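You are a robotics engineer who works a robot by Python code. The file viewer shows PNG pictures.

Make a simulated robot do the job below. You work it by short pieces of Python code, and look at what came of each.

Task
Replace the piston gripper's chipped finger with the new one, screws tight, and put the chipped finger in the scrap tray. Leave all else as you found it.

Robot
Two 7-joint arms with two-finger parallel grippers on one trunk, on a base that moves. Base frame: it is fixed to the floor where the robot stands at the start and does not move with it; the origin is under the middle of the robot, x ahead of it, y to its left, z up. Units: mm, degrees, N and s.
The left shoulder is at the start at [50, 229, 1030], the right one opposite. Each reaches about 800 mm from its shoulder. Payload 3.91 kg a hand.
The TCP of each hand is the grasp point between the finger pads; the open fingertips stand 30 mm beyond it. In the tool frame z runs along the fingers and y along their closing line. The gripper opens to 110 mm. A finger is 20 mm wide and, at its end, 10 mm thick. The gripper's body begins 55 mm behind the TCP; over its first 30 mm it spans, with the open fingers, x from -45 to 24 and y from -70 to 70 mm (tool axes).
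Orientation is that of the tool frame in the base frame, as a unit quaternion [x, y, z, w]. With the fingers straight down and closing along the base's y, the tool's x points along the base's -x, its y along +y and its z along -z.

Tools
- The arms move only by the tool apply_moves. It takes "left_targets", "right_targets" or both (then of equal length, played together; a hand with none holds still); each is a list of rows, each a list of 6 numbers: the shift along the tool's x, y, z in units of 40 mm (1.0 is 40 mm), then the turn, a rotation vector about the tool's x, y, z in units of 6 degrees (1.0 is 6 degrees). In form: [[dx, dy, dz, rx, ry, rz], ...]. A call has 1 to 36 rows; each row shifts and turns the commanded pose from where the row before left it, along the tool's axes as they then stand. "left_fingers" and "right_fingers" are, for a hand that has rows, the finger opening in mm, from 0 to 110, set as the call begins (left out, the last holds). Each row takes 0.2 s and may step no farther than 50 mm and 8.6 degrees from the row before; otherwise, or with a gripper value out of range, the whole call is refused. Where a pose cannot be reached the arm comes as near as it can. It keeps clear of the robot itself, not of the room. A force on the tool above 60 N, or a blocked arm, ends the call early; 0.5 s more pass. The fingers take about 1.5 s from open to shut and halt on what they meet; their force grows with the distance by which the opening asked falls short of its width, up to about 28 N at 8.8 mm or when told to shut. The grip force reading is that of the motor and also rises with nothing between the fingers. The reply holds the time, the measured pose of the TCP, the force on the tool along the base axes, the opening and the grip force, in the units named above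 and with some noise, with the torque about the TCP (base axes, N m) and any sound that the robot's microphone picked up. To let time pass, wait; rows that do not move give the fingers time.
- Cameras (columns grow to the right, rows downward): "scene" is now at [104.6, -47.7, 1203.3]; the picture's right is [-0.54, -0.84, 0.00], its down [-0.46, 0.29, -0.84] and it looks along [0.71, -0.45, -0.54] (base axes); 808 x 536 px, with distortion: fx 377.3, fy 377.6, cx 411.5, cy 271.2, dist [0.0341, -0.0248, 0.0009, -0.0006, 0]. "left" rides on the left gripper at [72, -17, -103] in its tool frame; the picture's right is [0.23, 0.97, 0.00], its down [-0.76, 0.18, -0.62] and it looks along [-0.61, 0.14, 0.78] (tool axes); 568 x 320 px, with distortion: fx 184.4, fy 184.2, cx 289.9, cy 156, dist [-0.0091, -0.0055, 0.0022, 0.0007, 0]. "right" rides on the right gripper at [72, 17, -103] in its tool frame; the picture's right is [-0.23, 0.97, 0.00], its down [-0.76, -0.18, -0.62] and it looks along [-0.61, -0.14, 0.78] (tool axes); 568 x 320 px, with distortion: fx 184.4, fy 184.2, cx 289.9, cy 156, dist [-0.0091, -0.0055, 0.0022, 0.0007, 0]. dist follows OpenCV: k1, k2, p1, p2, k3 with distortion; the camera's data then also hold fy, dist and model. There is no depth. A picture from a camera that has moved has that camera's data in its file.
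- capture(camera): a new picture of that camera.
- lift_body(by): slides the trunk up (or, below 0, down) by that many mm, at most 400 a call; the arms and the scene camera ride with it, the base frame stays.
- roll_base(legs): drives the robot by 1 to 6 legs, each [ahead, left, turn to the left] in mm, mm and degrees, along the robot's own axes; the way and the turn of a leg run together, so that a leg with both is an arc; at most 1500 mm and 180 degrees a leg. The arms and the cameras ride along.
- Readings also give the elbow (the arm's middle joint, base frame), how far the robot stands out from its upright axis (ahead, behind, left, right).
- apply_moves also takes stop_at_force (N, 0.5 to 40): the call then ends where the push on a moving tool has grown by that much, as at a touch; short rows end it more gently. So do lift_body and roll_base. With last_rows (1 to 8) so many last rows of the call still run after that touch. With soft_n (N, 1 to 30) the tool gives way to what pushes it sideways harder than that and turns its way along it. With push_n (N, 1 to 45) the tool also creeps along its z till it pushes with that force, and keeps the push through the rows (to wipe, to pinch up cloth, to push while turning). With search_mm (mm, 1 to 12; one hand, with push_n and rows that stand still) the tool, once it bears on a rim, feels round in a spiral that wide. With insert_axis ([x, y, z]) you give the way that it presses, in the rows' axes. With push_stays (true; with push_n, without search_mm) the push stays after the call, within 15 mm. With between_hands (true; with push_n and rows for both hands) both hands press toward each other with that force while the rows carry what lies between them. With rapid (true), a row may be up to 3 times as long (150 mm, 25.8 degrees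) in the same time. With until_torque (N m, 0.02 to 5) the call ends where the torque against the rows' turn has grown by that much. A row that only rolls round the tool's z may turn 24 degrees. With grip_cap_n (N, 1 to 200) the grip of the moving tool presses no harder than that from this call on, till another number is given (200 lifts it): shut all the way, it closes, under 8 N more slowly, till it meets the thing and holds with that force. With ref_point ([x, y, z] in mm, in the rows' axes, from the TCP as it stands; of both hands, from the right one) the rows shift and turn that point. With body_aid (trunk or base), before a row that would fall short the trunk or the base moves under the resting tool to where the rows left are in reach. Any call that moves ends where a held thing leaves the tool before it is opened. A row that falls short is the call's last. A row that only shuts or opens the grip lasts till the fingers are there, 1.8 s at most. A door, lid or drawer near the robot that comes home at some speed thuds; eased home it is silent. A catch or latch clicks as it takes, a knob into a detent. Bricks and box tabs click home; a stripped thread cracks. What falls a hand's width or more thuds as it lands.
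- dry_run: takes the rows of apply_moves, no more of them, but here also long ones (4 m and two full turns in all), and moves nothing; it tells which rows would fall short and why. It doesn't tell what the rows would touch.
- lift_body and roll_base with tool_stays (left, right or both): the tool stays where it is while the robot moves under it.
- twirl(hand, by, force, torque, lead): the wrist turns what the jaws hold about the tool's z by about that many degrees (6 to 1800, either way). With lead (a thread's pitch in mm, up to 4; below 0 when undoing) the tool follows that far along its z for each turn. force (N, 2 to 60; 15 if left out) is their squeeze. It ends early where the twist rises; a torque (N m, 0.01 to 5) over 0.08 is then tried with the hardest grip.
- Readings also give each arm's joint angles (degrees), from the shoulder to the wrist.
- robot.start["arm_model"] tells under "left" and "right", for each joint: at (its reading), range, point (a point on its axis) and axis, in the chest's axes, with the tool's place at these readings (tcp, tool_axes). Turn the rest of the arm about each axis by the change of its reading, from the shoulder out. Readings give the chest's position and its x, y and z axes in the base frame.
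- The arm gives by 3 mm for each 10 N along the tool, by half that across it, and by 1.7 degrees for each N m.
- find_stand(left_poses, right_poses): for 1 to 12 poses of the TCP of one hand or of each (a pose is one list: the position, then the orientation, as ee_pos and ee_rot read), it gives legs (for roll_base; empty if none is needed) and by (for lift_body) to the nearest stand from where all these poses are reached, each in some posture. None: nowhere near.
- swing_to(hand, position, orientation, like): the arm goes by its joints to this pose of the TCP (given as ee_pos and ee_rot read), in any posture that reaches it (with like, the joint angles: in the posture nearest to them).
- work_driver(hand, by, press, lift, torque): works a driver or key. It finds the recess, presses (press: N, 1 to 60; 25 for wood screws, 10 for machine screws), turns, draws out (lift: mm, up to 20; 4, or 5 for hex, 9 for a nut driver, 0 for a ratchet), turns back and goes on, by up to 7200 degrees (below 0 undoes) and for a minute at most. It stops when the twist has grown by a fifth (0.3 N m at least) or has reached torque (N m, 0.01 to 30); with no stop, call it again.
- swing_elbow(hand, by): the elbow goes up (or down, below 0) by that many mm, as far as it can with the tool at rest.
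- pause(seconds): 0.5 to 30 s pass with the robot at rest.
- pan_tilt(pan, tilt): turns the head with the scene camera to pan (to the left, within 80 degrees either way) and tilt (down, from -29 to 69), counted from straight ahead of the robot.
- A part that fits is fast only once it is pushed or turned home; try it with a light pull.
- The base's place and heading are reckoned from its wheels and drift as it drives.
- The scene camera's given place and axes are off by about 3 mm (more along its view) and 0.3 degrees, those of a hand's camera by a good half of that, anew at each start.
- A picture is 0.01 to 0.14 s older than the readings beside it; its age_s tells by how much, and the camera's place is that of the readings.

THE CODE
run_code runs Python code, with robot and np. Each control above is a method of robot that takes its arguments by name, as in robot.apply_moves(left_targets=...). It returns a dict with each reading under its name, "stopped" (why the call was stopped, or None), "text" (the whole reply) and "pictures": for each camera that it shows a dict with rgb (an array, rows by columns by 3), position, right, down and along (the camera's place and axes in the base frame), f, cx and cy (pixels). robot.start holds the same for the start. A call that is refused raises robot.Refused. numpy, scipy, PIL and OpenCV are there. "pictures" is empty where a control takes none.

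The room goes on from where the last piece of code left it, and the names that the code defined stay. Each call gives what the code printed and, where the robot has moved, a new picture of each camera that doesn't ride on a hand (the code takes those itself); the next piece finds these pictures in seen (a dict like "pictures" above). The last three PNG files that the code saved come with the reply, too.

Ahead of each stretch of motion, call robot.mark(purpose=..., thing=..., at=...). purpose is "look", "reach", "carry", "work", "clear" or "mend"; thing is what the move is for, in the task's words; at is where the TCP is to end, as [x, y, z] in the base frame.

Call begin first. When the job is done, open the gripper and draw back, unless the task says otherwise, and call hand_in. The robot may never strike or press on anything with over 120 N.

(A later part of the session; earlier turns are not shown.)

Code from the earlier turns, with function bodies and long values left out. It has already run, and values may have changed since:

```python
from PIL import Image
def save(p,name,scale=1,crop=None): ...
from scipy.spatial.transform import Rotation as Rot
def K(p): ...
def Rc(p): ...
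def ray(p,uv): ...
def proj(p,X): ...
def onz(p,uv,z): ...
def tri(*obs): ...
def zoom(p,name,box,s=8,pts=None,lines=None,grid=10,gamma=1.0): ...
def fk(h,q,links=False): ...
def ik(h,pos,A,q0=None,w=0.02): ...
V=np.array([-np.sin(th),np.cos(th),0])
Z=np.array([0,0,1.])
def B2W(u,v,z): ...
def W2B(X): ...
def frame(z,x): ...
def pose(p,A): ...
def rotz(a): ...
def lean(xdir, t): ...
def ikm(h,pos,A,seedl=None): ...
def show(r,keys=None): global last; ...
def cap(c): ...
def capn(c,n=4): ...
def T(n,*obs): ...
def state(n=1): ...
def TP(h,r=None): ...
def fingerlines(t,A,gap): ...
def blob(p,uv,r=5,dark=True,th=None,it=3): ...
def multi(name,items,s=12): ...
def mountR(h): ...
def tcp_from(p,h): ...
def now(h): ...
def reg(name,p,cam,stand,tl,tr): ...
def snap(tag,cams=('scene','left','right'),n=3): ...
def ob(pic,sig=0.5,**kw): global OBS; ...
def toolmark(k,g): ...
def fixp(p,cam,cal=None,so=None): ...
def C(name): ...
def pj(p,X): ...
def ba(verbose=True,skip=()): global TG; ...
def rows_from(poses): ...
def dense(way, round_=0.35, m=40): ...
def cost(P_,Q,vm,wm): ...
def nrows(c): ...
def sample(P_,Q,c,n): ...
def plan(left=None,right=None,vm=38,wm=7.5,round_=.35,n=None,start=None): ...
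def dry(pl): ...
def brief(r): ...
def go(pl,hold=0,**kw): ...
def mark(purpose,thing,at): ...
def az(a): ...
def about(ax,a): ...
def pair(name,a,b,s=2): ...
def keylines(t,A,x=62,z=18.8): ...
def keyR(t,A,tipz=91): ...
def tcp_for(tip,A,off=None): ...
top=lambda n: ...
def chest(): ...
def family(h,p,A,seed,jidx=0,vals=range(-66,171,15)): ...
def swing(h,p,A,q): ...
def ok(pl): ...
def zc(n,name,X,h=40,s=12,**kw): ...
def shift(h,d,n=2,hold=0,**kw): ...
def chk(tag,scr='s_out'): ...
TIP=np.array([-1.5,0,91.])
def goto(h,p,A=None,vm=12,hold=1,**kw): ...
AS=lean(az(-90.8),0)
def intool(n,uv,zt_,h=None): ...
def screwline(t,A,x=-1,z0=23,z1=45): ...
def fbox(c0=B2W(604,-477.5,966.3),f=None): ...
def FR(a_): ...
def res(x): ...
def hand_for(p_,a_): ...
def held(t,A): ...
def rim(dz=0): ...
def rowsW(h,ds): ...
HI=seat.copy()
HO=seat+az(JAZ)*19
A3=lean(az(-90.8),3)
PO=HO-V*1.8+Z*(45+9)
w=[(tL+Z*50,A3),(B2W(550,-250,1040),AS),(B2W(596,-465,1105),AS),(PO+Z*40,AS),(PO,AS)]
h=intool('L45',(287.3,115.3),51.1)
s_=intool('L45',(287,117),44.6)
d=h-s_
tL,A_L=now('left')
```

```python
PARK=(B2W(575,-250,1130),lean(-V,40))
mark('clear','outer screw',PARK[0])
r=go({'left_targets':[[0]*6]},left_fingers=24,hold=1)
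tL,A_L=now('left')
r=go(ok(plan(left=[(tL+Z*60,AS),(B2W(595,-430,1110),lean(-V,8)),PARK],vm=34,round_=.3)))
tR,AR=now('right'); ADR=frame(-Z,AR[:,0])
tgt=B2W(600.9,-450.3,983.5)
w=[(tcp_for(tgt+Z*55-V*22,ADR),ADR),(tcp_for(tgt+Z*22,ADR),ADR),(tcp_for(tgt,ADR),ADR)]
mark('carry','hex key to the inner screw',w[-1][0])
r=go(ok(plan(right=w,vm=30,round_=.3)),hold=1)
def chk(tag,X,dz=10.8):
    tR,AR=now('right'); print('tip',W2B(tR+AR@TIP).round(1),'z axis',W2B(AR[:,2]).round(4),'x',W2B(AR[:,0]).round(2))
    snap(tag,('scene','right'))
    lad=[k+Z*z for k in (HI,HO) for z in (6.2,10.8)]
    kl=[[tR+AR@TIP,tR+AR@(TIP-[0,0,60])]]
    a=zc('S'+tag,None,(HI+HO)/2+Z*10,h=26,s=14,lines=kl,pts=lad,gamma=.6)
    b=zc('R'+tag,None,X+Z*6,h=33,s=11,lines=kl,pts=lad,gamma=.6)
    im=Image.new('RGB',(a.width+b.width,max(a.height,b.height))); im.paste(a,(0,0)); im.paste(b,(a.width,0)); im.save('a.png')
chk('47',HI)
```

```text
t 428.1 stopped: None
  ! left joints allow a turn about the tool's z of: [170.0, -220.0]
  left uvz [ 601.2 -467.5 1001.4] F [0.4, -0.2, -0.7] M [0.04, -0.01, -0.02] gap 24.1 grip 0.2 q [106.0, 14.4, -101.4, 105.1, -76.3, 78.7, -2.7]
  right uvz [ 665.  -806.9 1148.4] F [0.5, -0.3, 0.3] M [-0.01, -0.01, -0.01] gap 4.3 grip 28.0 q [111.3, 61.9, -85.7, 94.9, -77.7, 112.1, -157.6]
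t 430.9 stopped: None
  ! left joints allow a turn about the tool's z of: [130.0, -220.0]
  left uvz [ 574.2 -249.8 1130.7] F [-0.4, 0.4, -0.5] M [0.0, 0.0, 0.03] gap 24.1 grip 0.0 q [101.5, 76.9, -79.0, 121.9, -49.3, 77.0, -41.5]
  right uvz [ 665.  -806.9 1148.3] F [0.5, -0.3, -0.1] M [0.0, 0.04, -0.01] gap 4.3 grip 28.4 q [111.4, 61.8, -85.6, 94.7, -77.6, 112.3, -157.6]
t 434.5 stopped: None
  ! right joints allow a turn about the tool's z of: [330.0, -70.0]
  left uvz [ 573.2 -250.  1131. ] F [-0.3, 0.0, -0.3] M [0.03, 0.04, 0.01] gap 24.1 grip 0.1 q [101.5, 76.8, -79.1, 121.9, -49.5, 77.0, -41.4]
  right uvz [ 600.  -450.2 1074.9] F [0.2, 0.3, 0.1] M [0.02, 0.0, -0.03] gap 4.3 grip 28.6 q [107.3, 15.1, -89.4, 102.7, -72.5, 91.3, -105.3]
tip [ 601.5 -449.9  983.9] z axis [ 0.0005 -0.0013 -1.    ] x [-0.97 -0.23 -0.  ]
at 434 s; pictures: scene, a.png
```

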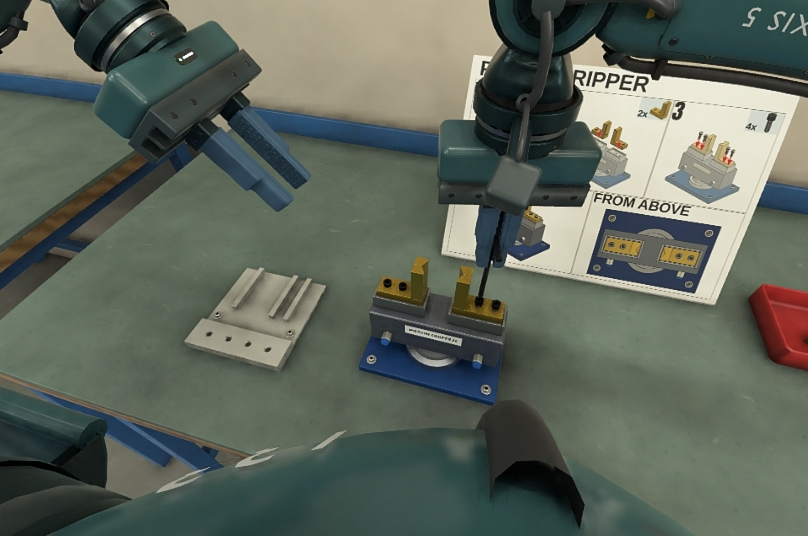

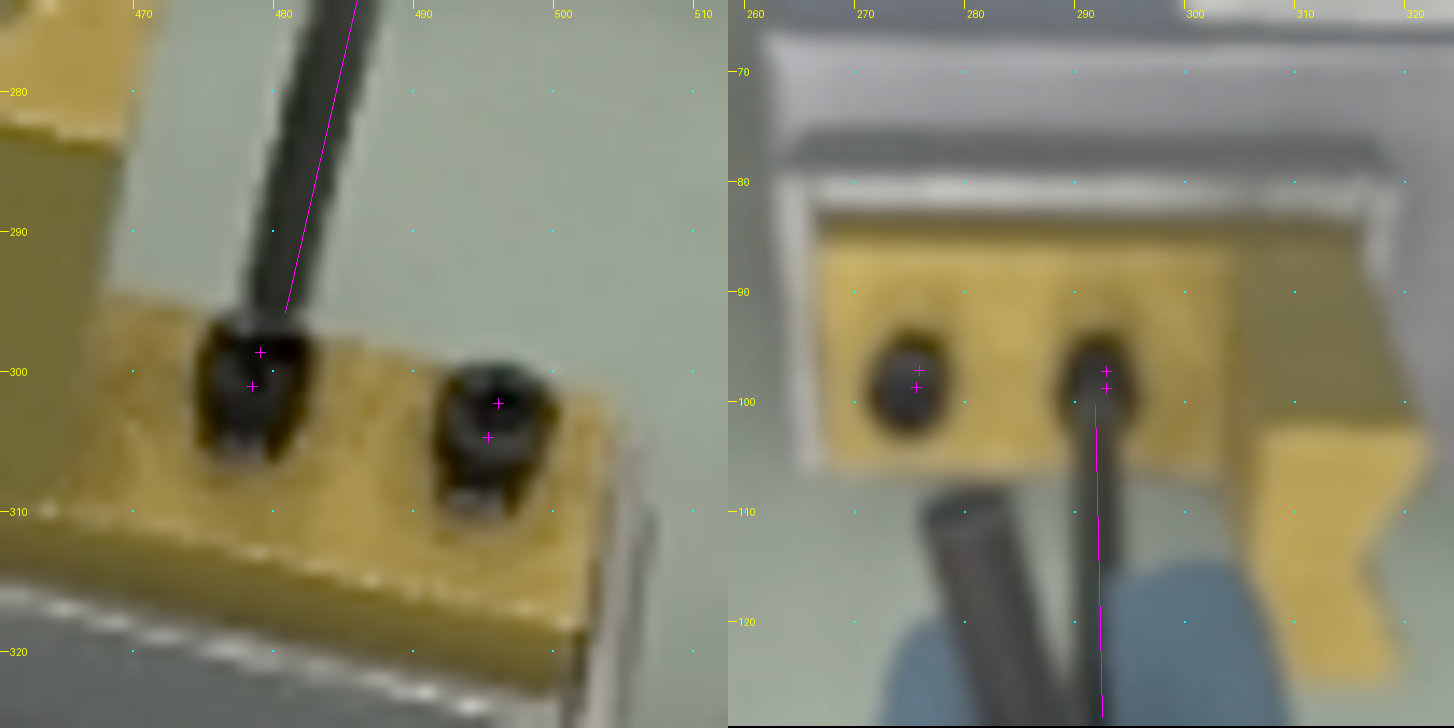

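```python
mark('work','inner screw of the new finger',now('right')[0]-Z*12)
r=robot.work_driver(hand='right',by=1100,press=10,lift=5); brief(r)
chk('48',HI)
```

```text
t 492.0 stopped: None
  ! turned: 411.0
  left uvz [ 573.2 -250.  1131.1] F [-0.1, 0.2, -1.3] M [0.03, 0.0, 0.02] gap 24.1 grip 0.2 q [101.4, 76.8, -79.1, 121.9, -49.6, 76.9, -41.4]
  right uvz [ 600.8 -449.6 1069.9] F [0.4, -0.2, -0.4] M [0.0, -0.01, -0.01] gap 4.3 grip 27.9 q [124.2, 11.9, -108.3, 102.9, -59.8, 75.2, 131.2]
tip [ 601.5 -449.7  978.9] z axis [ 0.0184 -0.0138 -0.9997] x [ 0.64 -0.76  0.02]
at 492 s; pictures: scene, a.png
```

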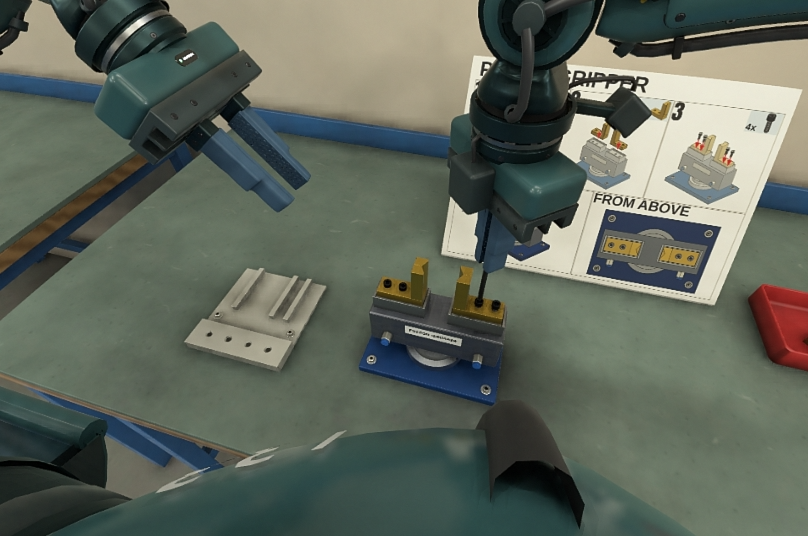

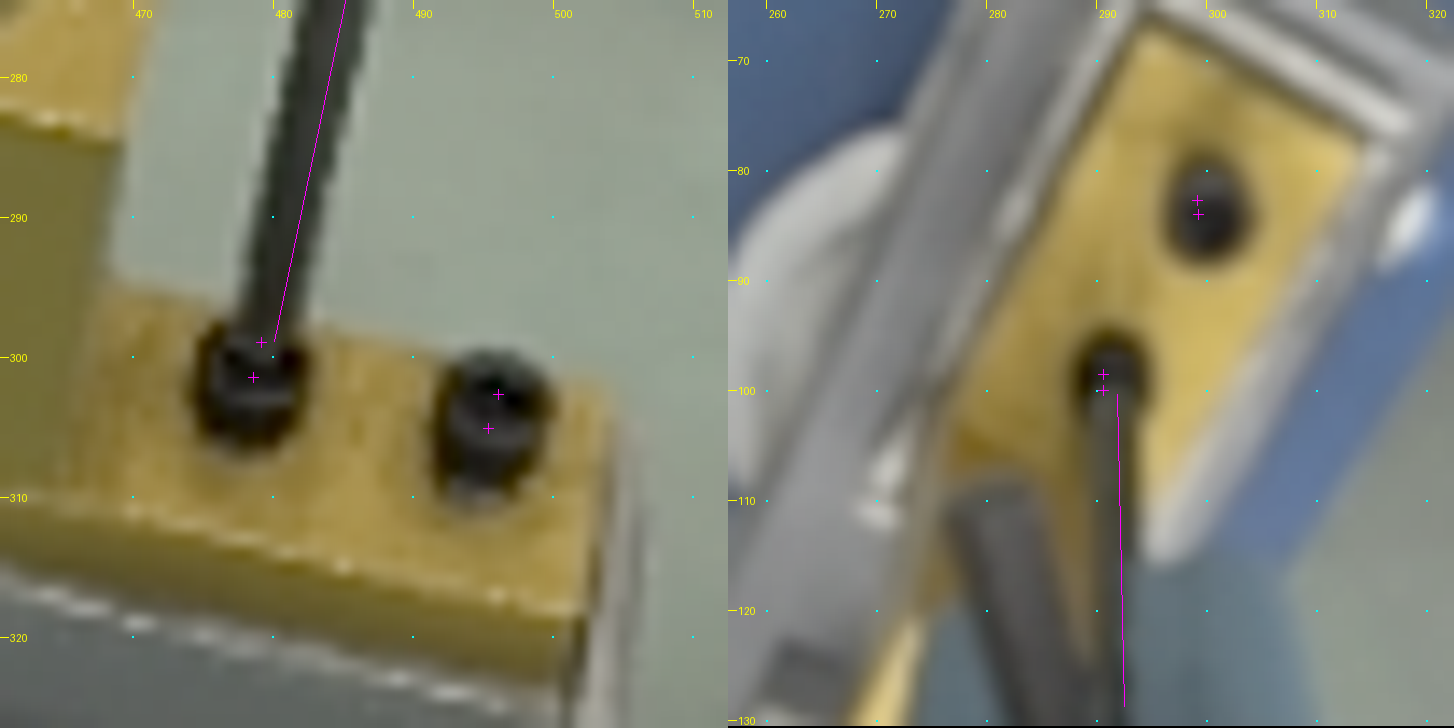

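```python
tR,AR=now('right'); A2=frame(-Z,AR[:,0])
tgt=B2W(601.3,-468.9,983)
w=[(tR+Z*9,AR),(tcp_for(tgt+Z*5,A2),A2),(tcp_for(tgt,A2),A2)]
mark('reach','outer screw of the new finger',w[-1][0])
r=go(ok(plan(right=w,vm=8,round_=.2)),hold=1)
chk('49',HO)
```

```text
t 493.8 stopped: None
  ! right joints allow a turn about the tool's z of: [80.0, -310.0]
  left uvz [ 573.2 -249.9 1130.8] F [0.3, 0.5, -0.3] M [0.01, 0.02, -0.02] gap 24.1 grip 0.0 q [101.4, 76.8, -79.1, 121.9, -49.6, 76.9, -41.4]
  right uvz [ 601.  -469.2 1073.9] F [-0.6, -0.2, 0.1] M [-0.01, -0.02, 0.0] gap 4.3 grip 27.7 q [124.5, 15.8, -108.2, 105.0, -59.6, 75.8, 129.3]
tip [ 600.5 -468.4  982.9] z axis [ 0.0053 -0.0046 -1.    ] x [ 0.65 -0.76  0.01]
at 494 s; pictures: scene, a.png
```

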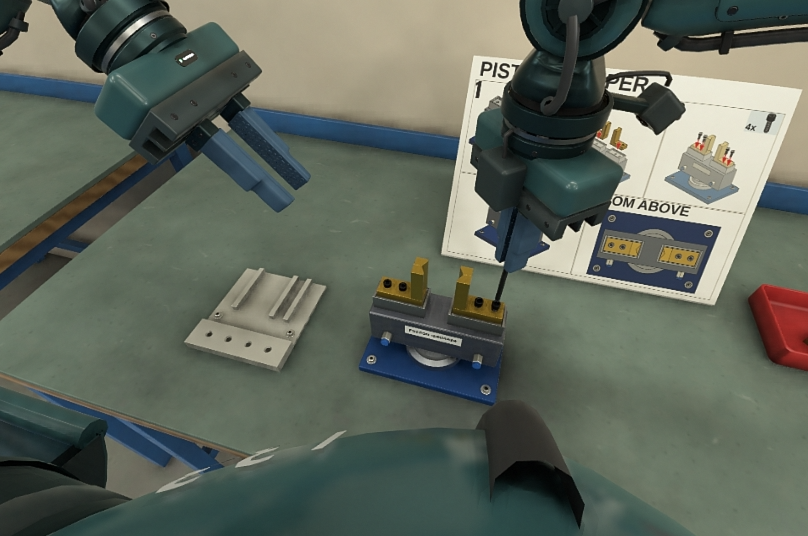

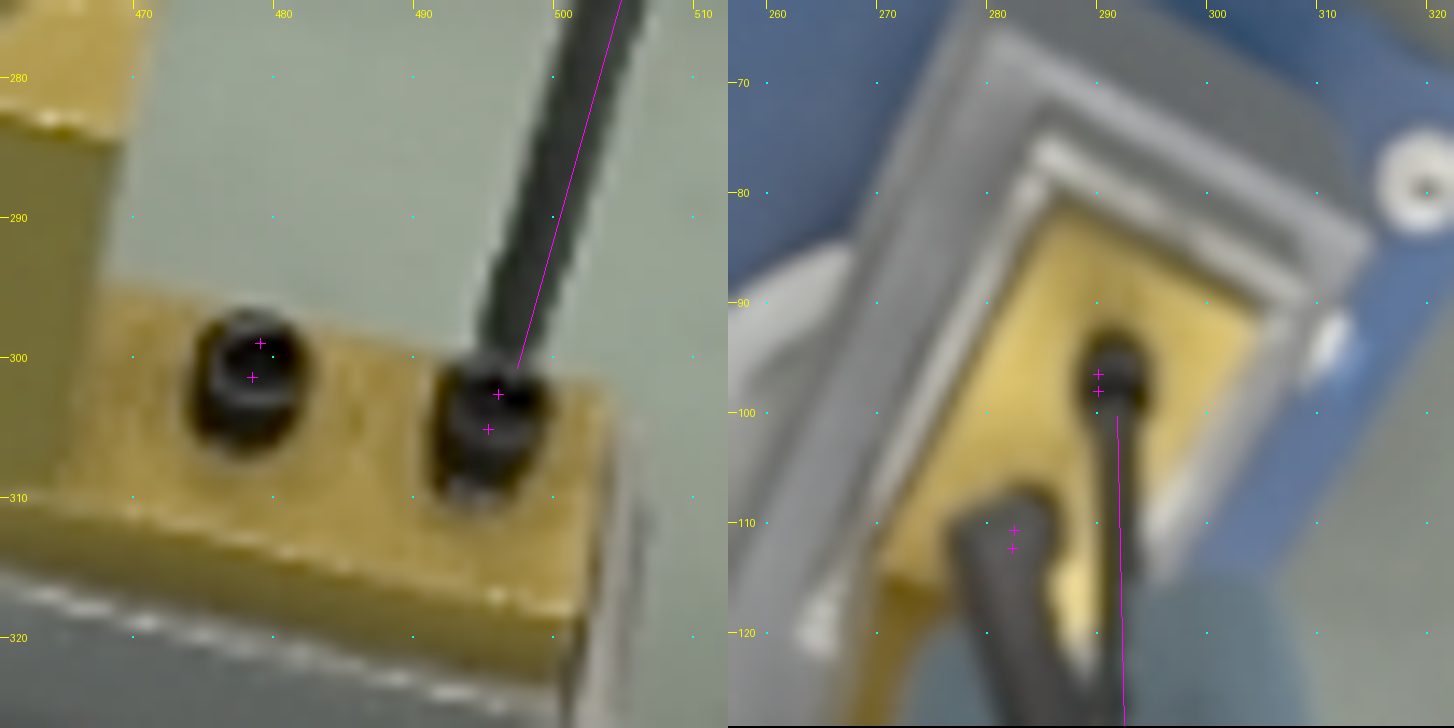

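```python
mark('work','outer screw of the new finger',now('right')[0]-Z*13)
r=robot.work_driver(hand='right',by=2400,press=10,lift=5); brief(r)
chk('50',HO)
```

```text
t 557.9 stopped: None
  ! turned: 221.0
  left uvz [ 573.2 -249.9 1131. ] F [1.1, -0.2, -1.2] M [-0.03, -0.01, 0.0] gap 24.1 grip 0.1 q [101.4, 76.9, -79.2, 122.0, -49.6, 76.8, -41.5]
  right uvz [ 599.9 -467.2 1066.9] F [-1.0, 1.2, -0.4] M [0.0, -0.03, 0.0] gap 4.3 grip 27.9 q [138.0, 7.7, -123.9, 105.0, -44.8, 63.3, 170.4]
tip [ 600.9 -468.2  975.9] z axis [ 0.0082 -0.0271 -0.9996] x [-0.17 -0.98  0.03]
at 558 s; pictures: scene, a.png
```

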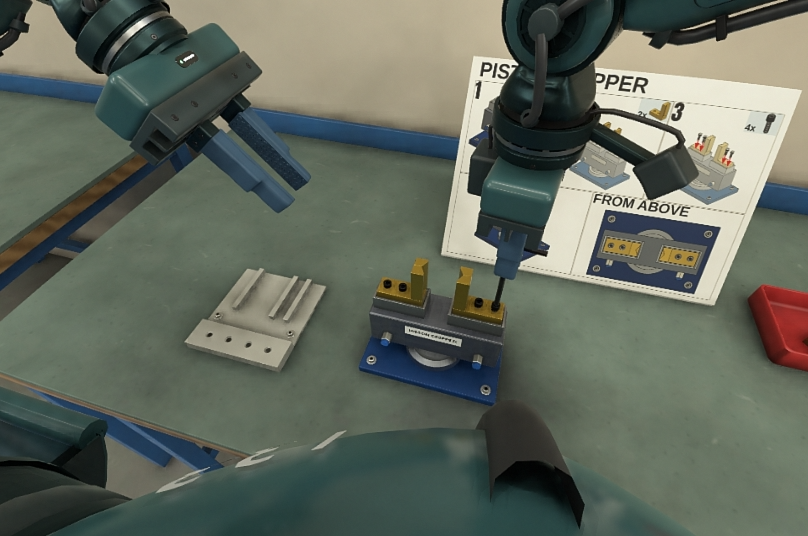

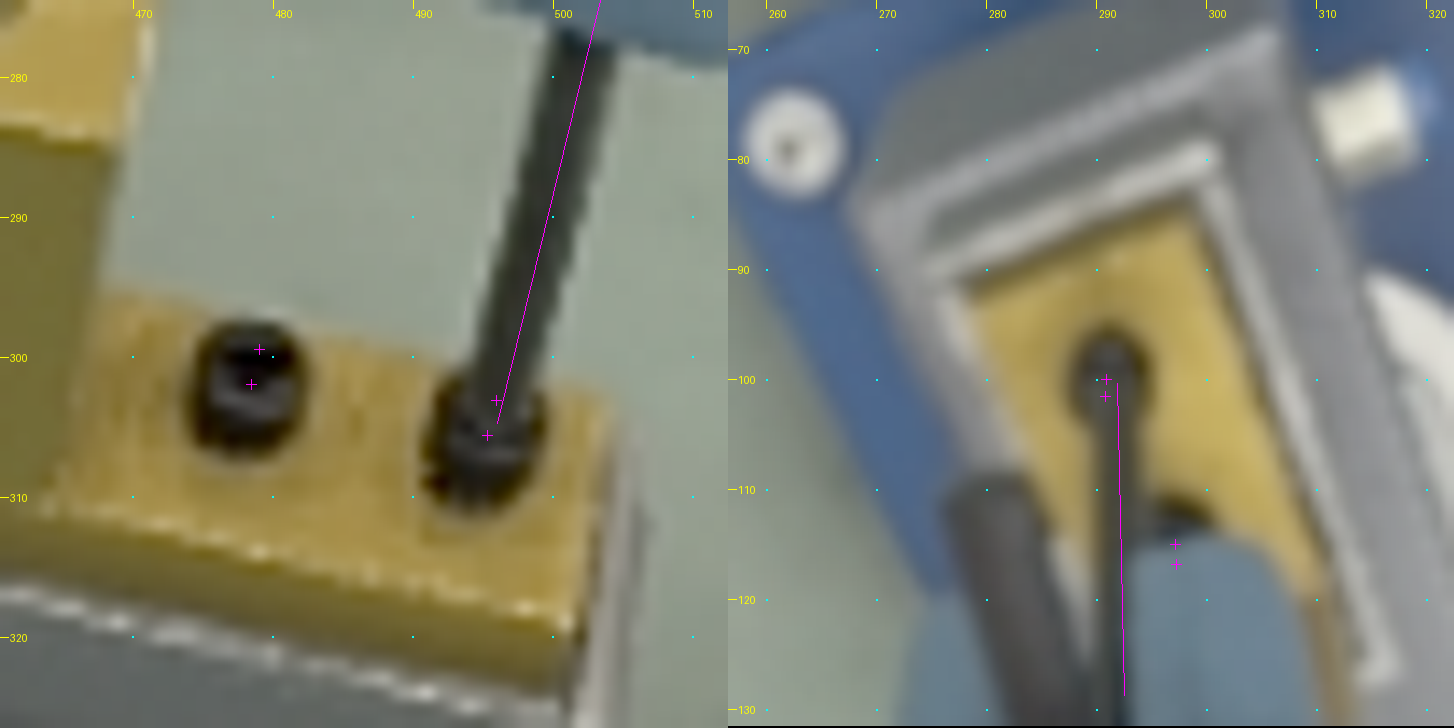

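```python
def reset_driver(tip_to,roll=0,lift=6):
    # lift, set upright about the tip, roll about the key's own axis, end with the tip at tip_to
    tR,AR=now('right'); tip=tR+AR@TIP; A0=frame(-Z,AR[:,0])
    top_=max(tip[2]+lift,tip_to[2]); w=[(tcp_for(np.r_[tip[:2],top_],A0),A0)]
    n=max(1,int(np.ceil(abs(roll)/45)))
    for i in range(1,n+1):
        A=A0@rotz(roll*i/n); s=i/n
        w.append((tcp_for(np.r_[tip[:2]*(1-s)+tip_to[:2]*s,top_+(tip_to[2]-top_)*s**3],A),A))
    return w
w=reset_driver(B2W(601.2,-468.6,981.5),-200)
mark('work','outer screw of the new finger',w[-1][0]-Z*10)
r=go(ok(plan(right=w,vm=6,wm=8.2,round_=.1)),hold=1)
chk('51',HO)
```

```text
t 563.8 stopped: None
  ! right joints allow a turn about the tool's z of: [230.0, -160.0]
  left uvz [ 573.2 -249.9 1130.8] F [0.0, 0.8, 0.3] M [0.03, 0.01, -0.04] gap 24.1 grip 0.0 q [101.4, 76.8, -79.1, 121.9, -49.6, 76.9, -41.5]
  right uvz [ 602.6 -468.7 1073.7] F [0.3, 0.2, 0.3] M [0.01, 0.03, 0.03] gap 4.3 grip 28.2 q [111.7, 18.0, -94.8, 104.4, -69.2, 87.1, -15.0]
tip [ 602.4 -470.5  982.7] z axis [-0.0051 -0.0044 -1.    ] x [-0.17  0.98 -0.  ]
at 564 s; pictures: scene, a.png
```

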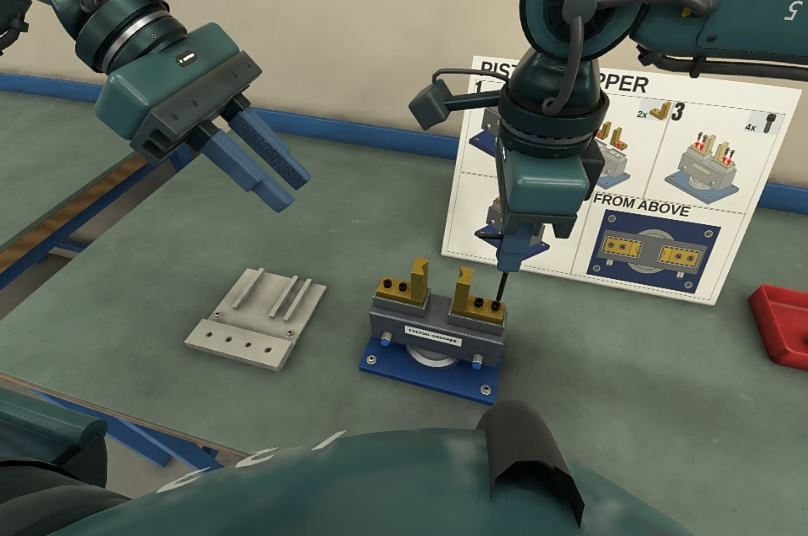

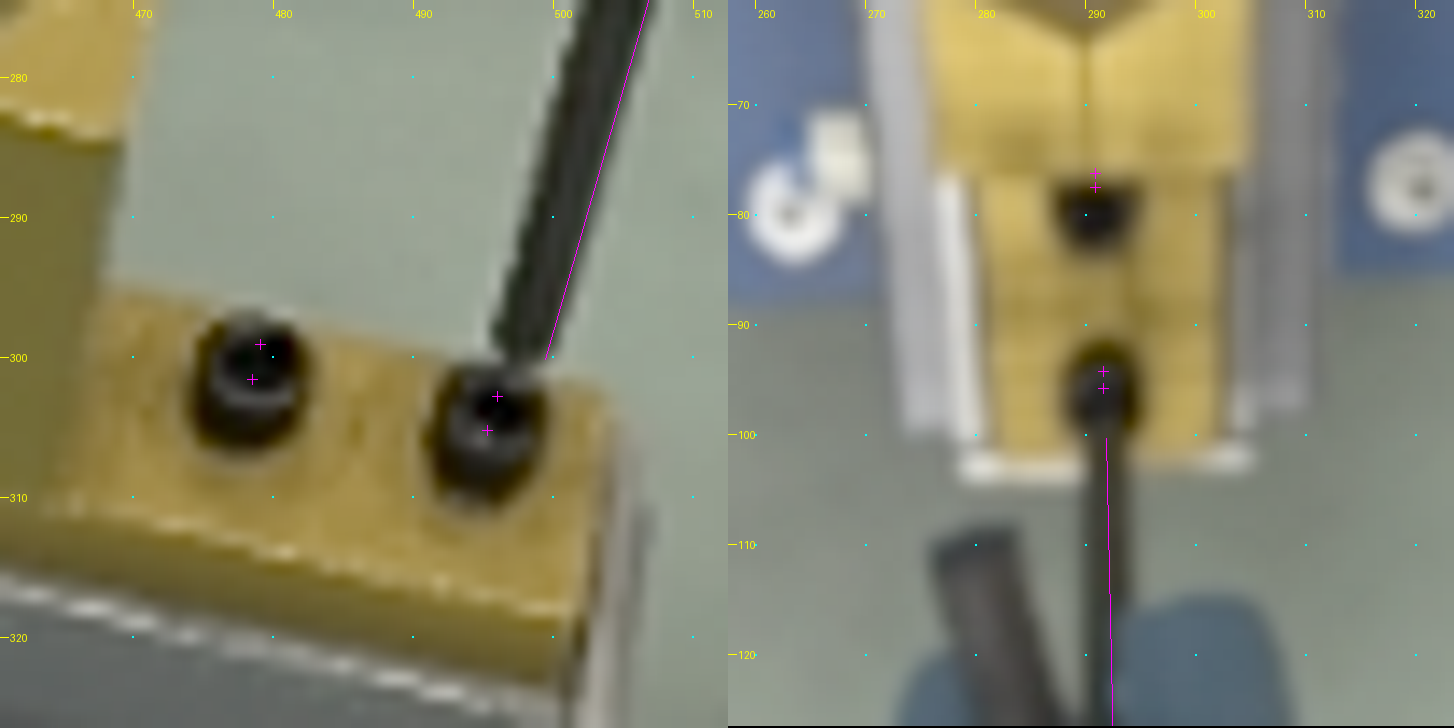

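```python
r=shift('right',B2W(-0.3,1.0,-1.5),n=1,hold=1)
r=robot.work_driver(hand='right',by=2400,press=10,lift=5); brief(r)
chk('52',HO)
```

```text
t 564.3 stopped: None
  ! right joints allow a turn about the tool's z of: [230.0, -160.0]
  left uvz [ 573.2 -249.9 1130.8] F [-0.2, 0.6, -0.2] M [0.0, -0.02, 0.0] gap 24.1 grip 0.0 q [101.4, 76.8, -79.1, 121.9, -49.6, 76.9, -41.5]
  right uvz [ 603.3 -466.5 1072.5] F [-0.6, 0.9, -0.5] M [-0.02, 0.02, 0.02] gap 4.3 grip 28.2 q [111.6, 17.8, -94.9, 104.4, -69.3, 87.0, -14.7]
t 612.1 stopped: None
  ! turned: 514.0
  left uvz [ 573.2 -249.9 1131. ] F [-0.7, 0.8, 0.7] M [-0.04, -0.02, -0.02] gap 24.1 grip 0.1 q [101.3, 76.9, -79.2, 122.0, -49.7, 76.8, -41.5]
  right uvz [ 601.3 -469.3 1070.9] F [-0.1, -0.4, 0.3] M [-0.03, 0.0, 0.0] gap 4.3 grip 28.0 q [113.6, 17.8, -97.5, 105.7, -69.3, 85.0, 137.0]
tip [ 601.7 -469.4  979.9] z axis [ 0.0149 -0.0139 -0.9998] x [ 0.62 -0.79  0.02]
at 612 s; pictures: scene, a.png
```

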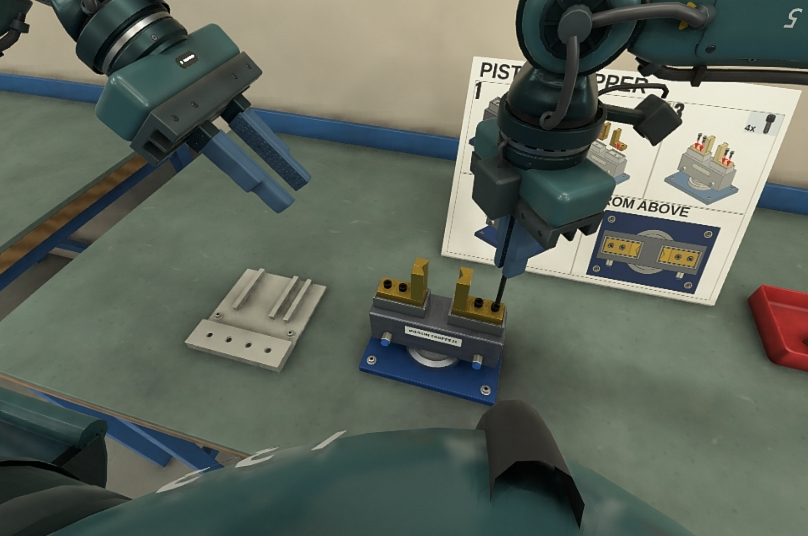

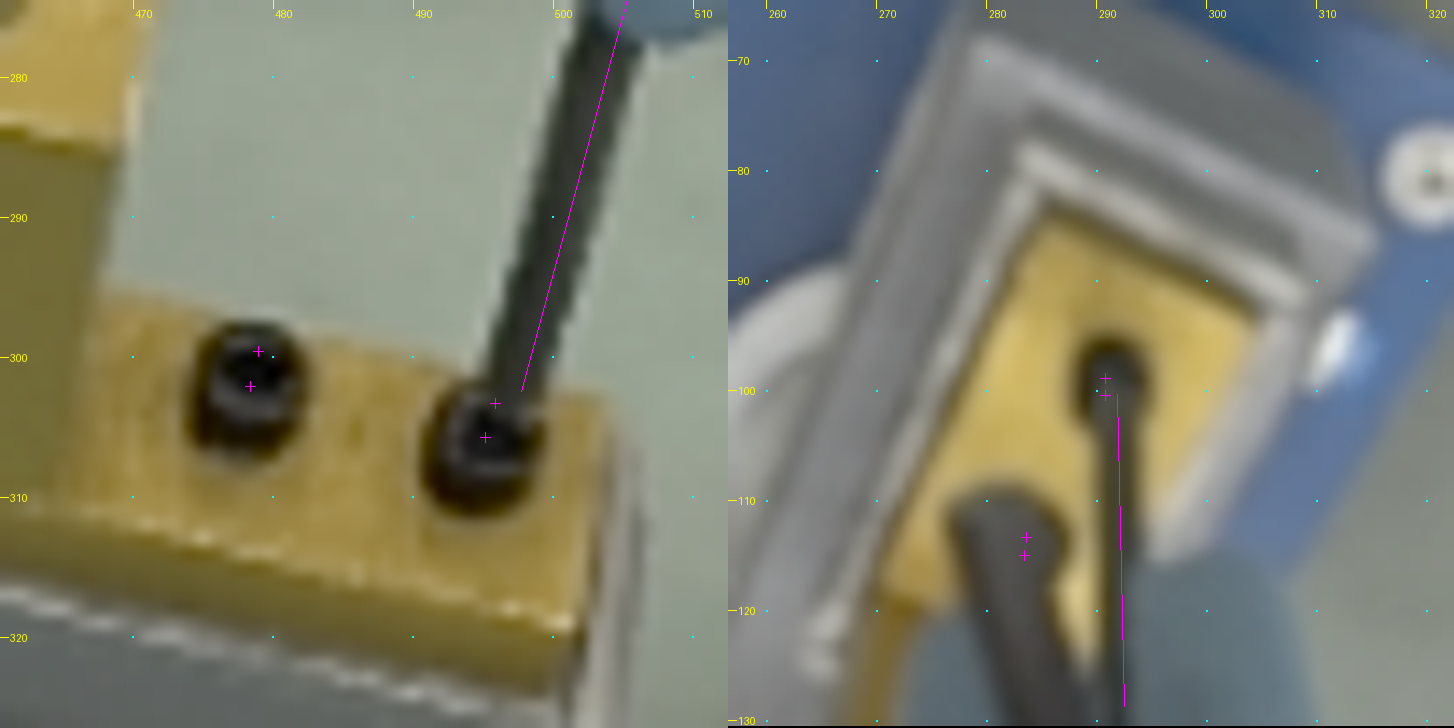

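```python
def upright(tip_to):
    tR,AR=now('right'); A0=frame(-Z,AR[:,0])
    return go(plan(right=[(tcp_for(tip_to,A0),A0)],vm=6),hold=1)
r=upright(B2W(601.3,-468.6,979.5))
tR,AR=now('right'); print(W2B(tR+AR@TIP))
r=robot.work_driver(hand='right',by=1500,press=10,lift=5); brief(r)
chk('53',HO)
```

```text
t 612.7 stopped: None
  ! right joints allow a turn about the tool's z of: [80.0, -310.0]
  left uvz [ 573.2 -250.  1130.9] F [-0.4, 0.2, -0.6] M [0.03, 0.01, -0.02] gap 24.1 grip 0.1 q [101.3, 76.9, -79.2, 122.0, -49.7, 76.8, -41.5]
  right uvz [ 602.7 -469.2 1069.2] F [-0.3, -1.1, -0.8] M [-0.01, -0.02, 0.02] gap 4.3 grip 28.0 q [113.1, 18.3, -97.2, 105.5, -68.9, 84.7, 136.4]
[ 602.04696171 -467.95384588  978.15539442]
t 670.1 stopped: None
  ! turned: 684.0
  left uvz [ 573.2 -249.9 1131. ] F [-0.6, 0.3, 0.0] M [0.02, 0.01, -0.04] gap 24.1 grip 0.0 q [101.6, 76.7, -79.0, 121.8, -49.5, 77.1, -41.3]
  right uvz [ 601.8 -468.3 1062.4] F [0.0, -0.6, 0.2] M [0.01, -0.01, 0.0] gap 4.3 grip 27.9 q [113.0, 17.8, -97.4, 105.8, -69.8, 84.8, 135.7]
tip [ 602.2 -468.3  971.4] z axis [ 0.0142 -0.0124 -0.9998] x [ 0.64 -0.77  0.02]
at 670 s; pictures: scene, a.png
```

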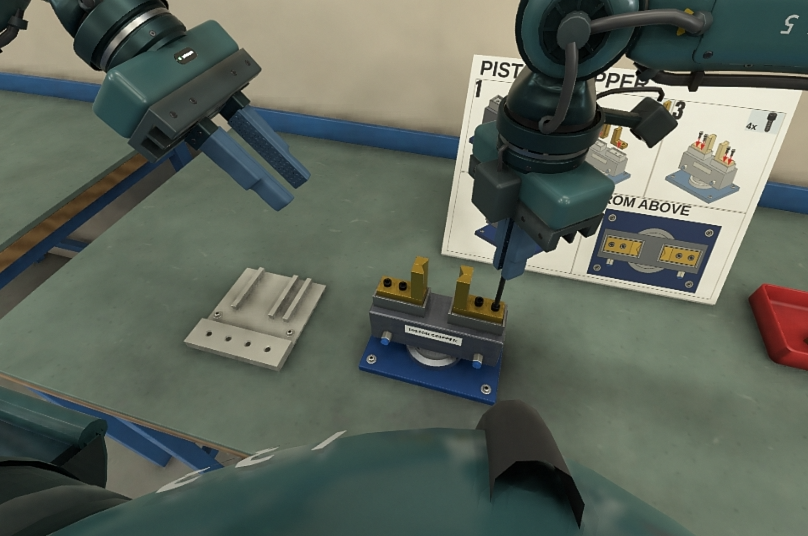

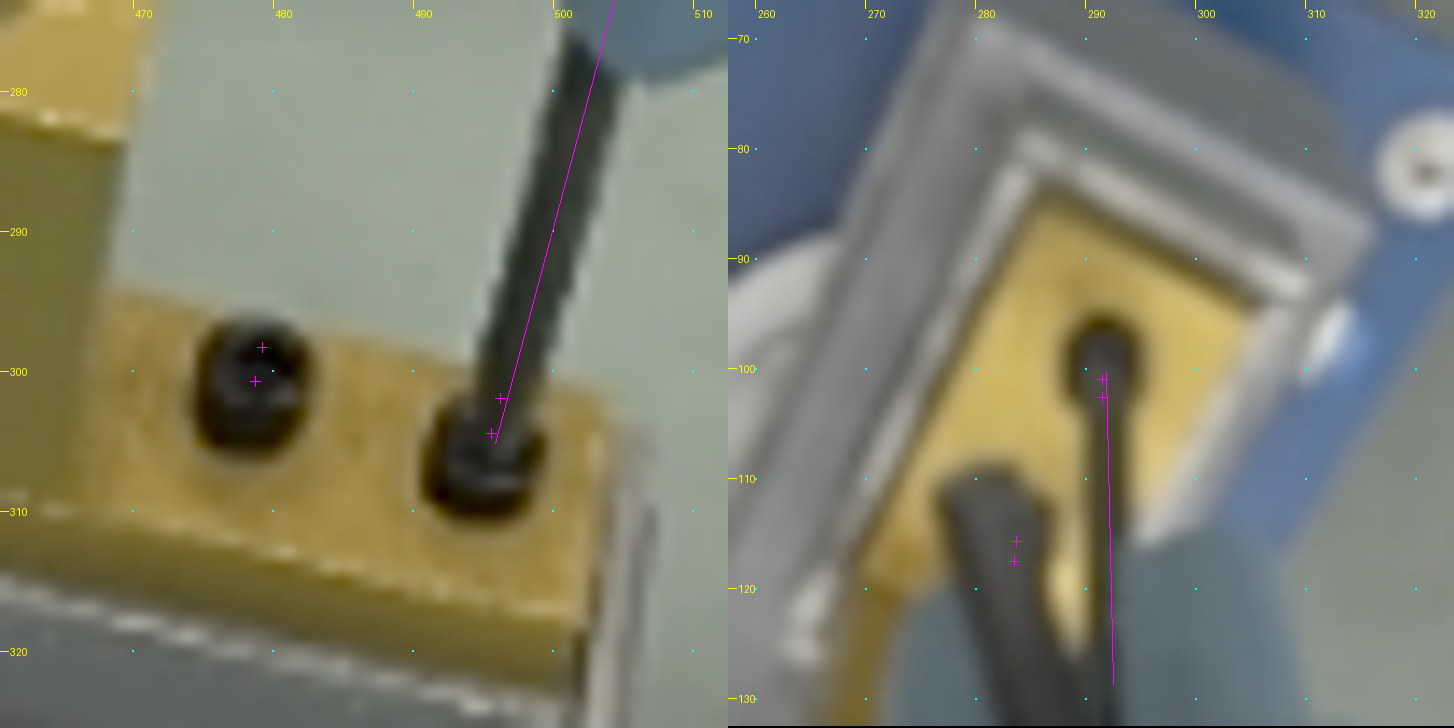

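```python
r=upright(B2W(601.6,-468.4,977.5))
tR,AR=now('right'); print(W2B(tR+AR@TIP))
r=robot.work_driver(hand='right',by=1000,press=10,lift=5); brief(r)
chk('54',HO)
```

```text
t 670.8 stopped: None
  ! right joints allow a turn about the tool's z of: [80.0, -310.0]
  left uvz [ 573.3 -250.1 1130.9] F [0.4, 0.3, 0.0] M [0.01, -0.01, 0.02] gap 24.1 grip 0.0 q [101.6, 76.7, -79.0, 121.8, -49.5, 77.0, -41.3]
  right uvz [ 601.5 -468.8 1070.9] F [-0.3, -0.5, -1.1] M [-0.01, 0.02, -0.01] gap 4.3 grip 27.9 q [113.2, 18.0, -96.7, 105.1, -68.7, 85.5, 135.1]
[ 600.71602796 -468.01978165  979.92002959]
t 694.8 stopped: the grip bears no more twist
  ! turned: 73.0
  ! stopped: the grip bears no more twist
  left uvz [ 573.1 -250.  1130.9] F [0.1, 0.2, 1.0] M [0.01, 0.0, 0.01] gap 24.1 grip 0.1 q [101.4, 76.8, -79.1, 121.9, -49.6, 76.9, -41.4]
  right uvz [ 600.8 -468.  1057.9] F [0.2, 0.2, 0.3] M [-0.01, -0.04, 0.03] gap 4.4 grip 28.1 q [100.1, 19.2, -85.0, 106.6, -78.6, 93.5, -12.3]
tip [ 601.4 -467.1  966.9] z axis [ 0.0045  0.026  -0.9997] x [-0.18  0.98  0.02]
at 695 s; pictures: scene, a.png
```

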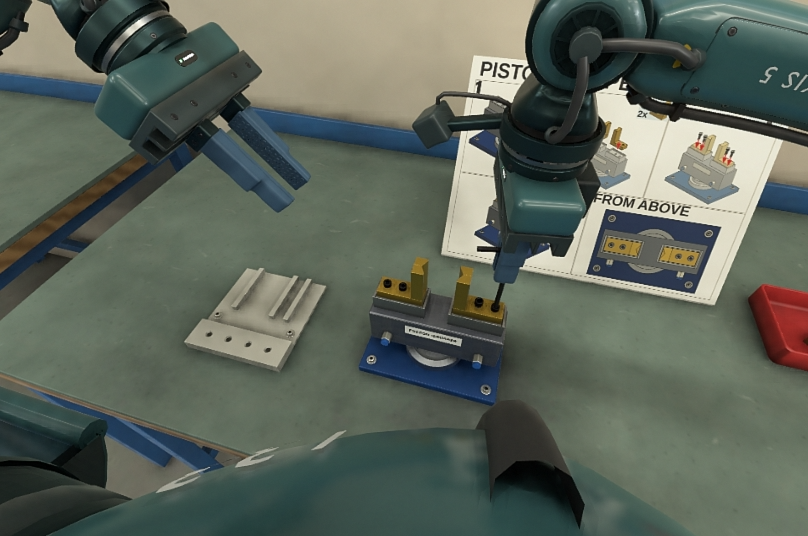

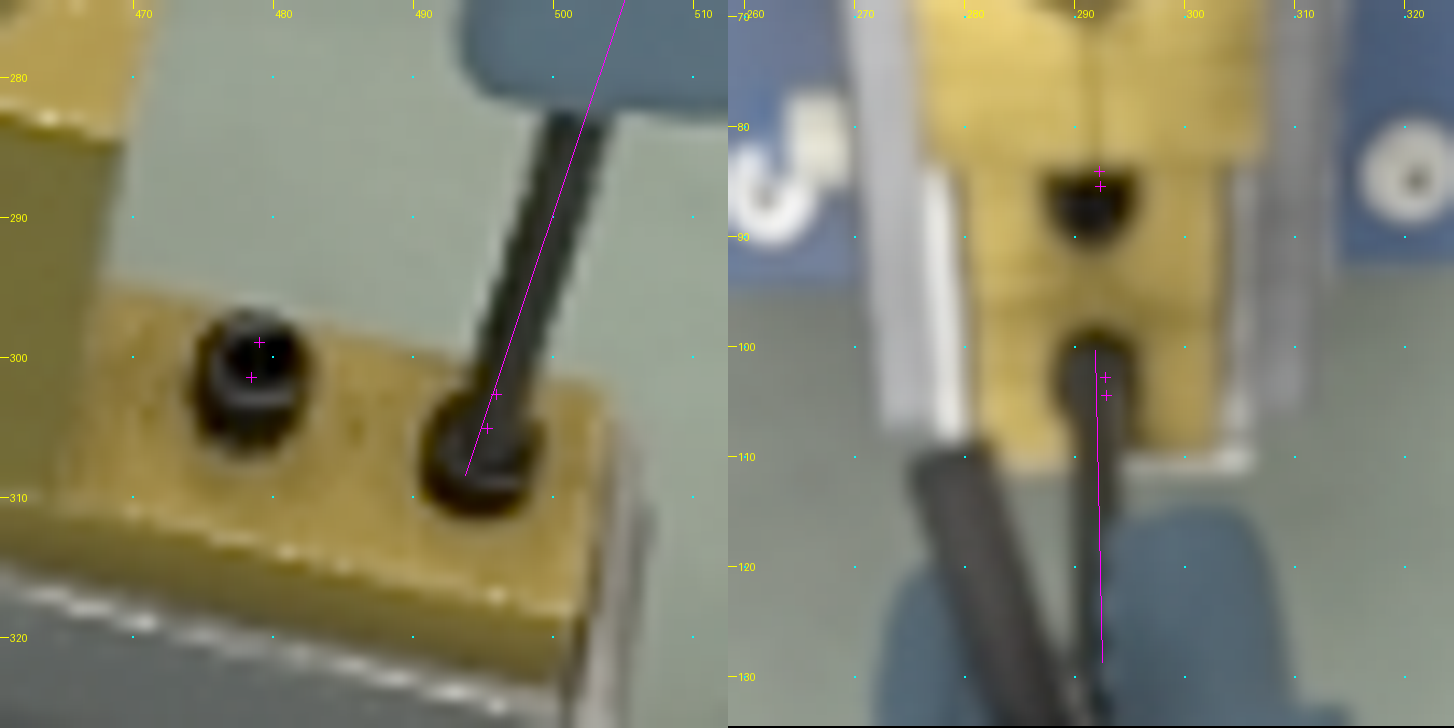

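```python
mark('work','outer screw of the new finger',now('right')[0])
A_s=now('right')[1]
for i in range(2):
    r=go({'right_targets':[[0,0,(0.7 if i==0 else 0)/40,0,0,.5],[0,0,0,0,0,.5]]},hold=3,until_torque=0.6)
    print('rolled',np.degrees(Rot.from_matrix(A_s.T@now('right')[1]).as_rotvec()).round(1))
    if r['stopped'] or r['right_finger_gap']>5.3: break
chk('55',HO)
```

```text
t 695.9 stopped: None
  ! right joints allow a turn about the tool's z of: [230.0, -160.0]
  left uvz [ 573. -250. 1131.] F [0.1, 0.5, -0.7] M [-0.02, -0.03, -0.02] gap 24.1 grip 0.2 q [101.4, 76.8, -79.1, 121.9, -49.6, 76.9, -41.4]
  right uvz [ 601.3 -467.8 1057.3] F [-2.3, -0.8, -1.0] M [-0.08, 0.07, 0.11] gap 4.4 grip 27.6 q [100.4, 19.1, -85.4, 106.5, -78.5, 93.3, -6.5]
rolled [-0.1 -0.1  5.7]
t 697.0 stopped: None
  ! right joints allow a turn about the tool's z of: [220.0, -170.0]
  left uvz [ 573.1 -249.9 1130.8] F [0.0, -0.1, -0.1] M [0.01, 0.02, 0.0] gap 24.1 grip 0.0 q [101.4, 76.8, -79.1, 122.0, -49.6, 76.9, -41.5]
  right uvz [ 601.5 -467.4 1057.5] F [0.5, -0.1, 2.5] M [0.01, 0.0, 0.23] gap 4.7 grip 28.1 q [100.6, 19.4, -85.6, 106.9, -78.6, 92.8, -0.4]
rolled [-0.3  0.2 11.8]
tip [ 602.3 -466.1  966.5] z axis [ 0.009   0.0299 -0.9995] x [0.02 1.   0.03]
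at 697 s; pictures: scene, a.png
```

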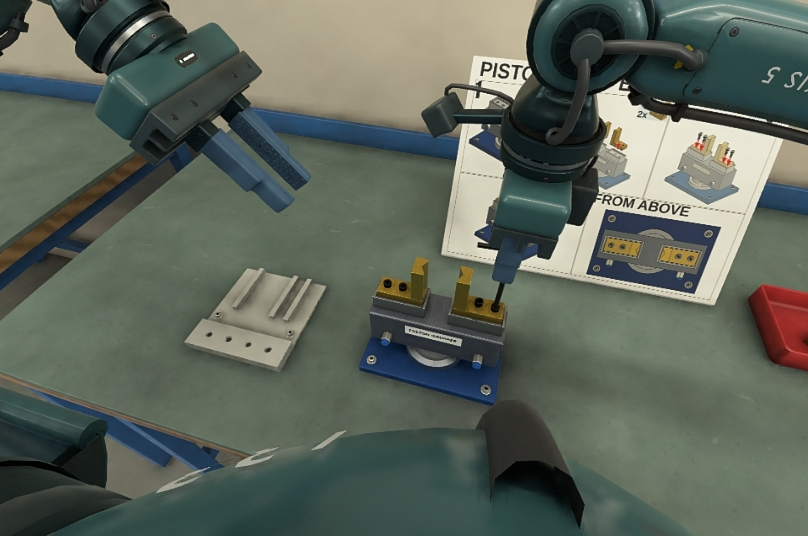

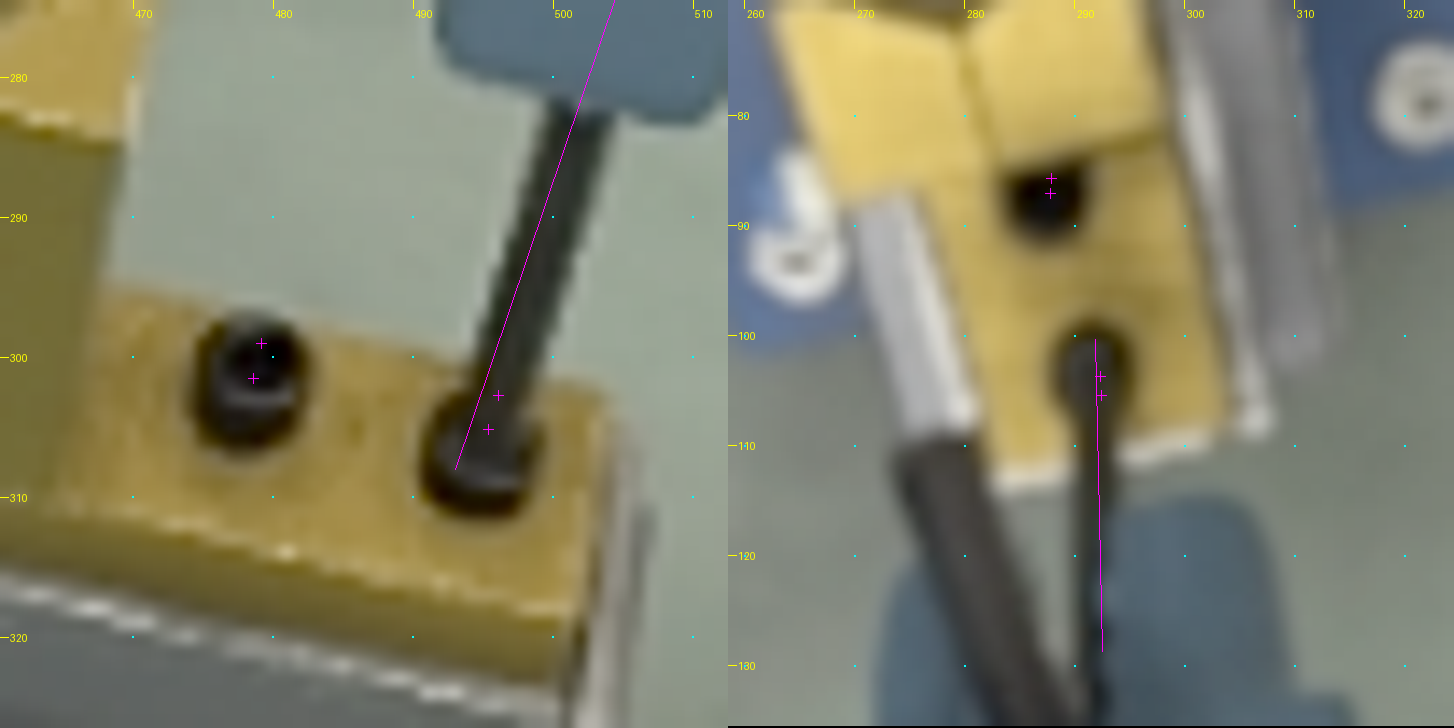

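```python
def short_end(tag):
    p=C(tag); g=p['rgb'].astype(float).mean(2)
    # centre of the short leg across rows 113..118
    out=[]
    for row in (113,116,119):
        seg=g[row,264:288]; lo=seg.min(); w=np.clip((lo+28)-seg,0,None); out.append((w*np.arange(264,288)).sum()/w.sum())
    return np.round(out,2)
print(short_end('R53'),short_end('R54'),short_end('R55'))
for i in range(2):
    r=go({'right_targets':[[0,0,0,0,0,.5],[0,0,0,0,0,.5]]},hold=3,until_torque=0.6)
    snap('56%d'%i,('right',))
    print('rolled',np.degrees(Rot.from_matrix(A_s.T@now('right')[1]).as_rotvec()).round(1),short_end('R56%d'%i))
    if r['stopped'] or r['right_finger_gap']>5.6: break
chk('56',HO)
```

```text
[281.29 281.09 281.7 ] [279.24 280.32 281.39] [277.45 278.49 279.77]
t 698.1 stopped: None
  ! right joints allow a turn about the tool's z of: [170.0, -180.0]
  left uvz [ 573.1 -249.6 1130.8] F [0.3, 0.1, 0.2] M [-0.05, 0.03, 0.03] gap 24.1 grip 0.1 q [101.4, 76.8, -79.1, 121.9, -49.6, 76.9, -41.5]
  right uvz [ 602.5 -467.2 1056.9] F [-0.4, 2.4, 1.9] M [0.06, -0.05, 0.27] gap 4.7 grip 27.6 q [100.9, 19.6, -85.9, 107.1, -78.5, 92.3, 5.4]
rolled [-0.4  0.4 17.7] [277.41 278.54 279.64]
t 699.2 stopped: None
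  ! right joints allow a turn about the tool's z of: [210.0, -180.0]
  left uvz [ 573.1 -249.8 1130.8] F [-0.2, 0.0, 0.8] M [-0.03, -0.01, 0.0] gap 24.1 grip 0.0 q [101.4, 76.8, -79.1, 122.0, -49.6, 76.9, -41.5]
  right uvz [ 602.9 -467.6 1057.1] F [0.2, 0.8, 2.7] M [0.02, -0.14, 0.22] gap 4.7 grip 28.0 q [101.2, 19.4, -86.3, 106.9, -78.3, 92.2, 11.7]
rolled [-0.3  0.1 24. ] [277.18 278.24 279.34]
tip [ 603.4 -466.5  966.1] z axis [ 0.0095  0.0275 -0.9996] x [0.24 0.97 0.03]
at 699 s; pictures: scene, a.png
```

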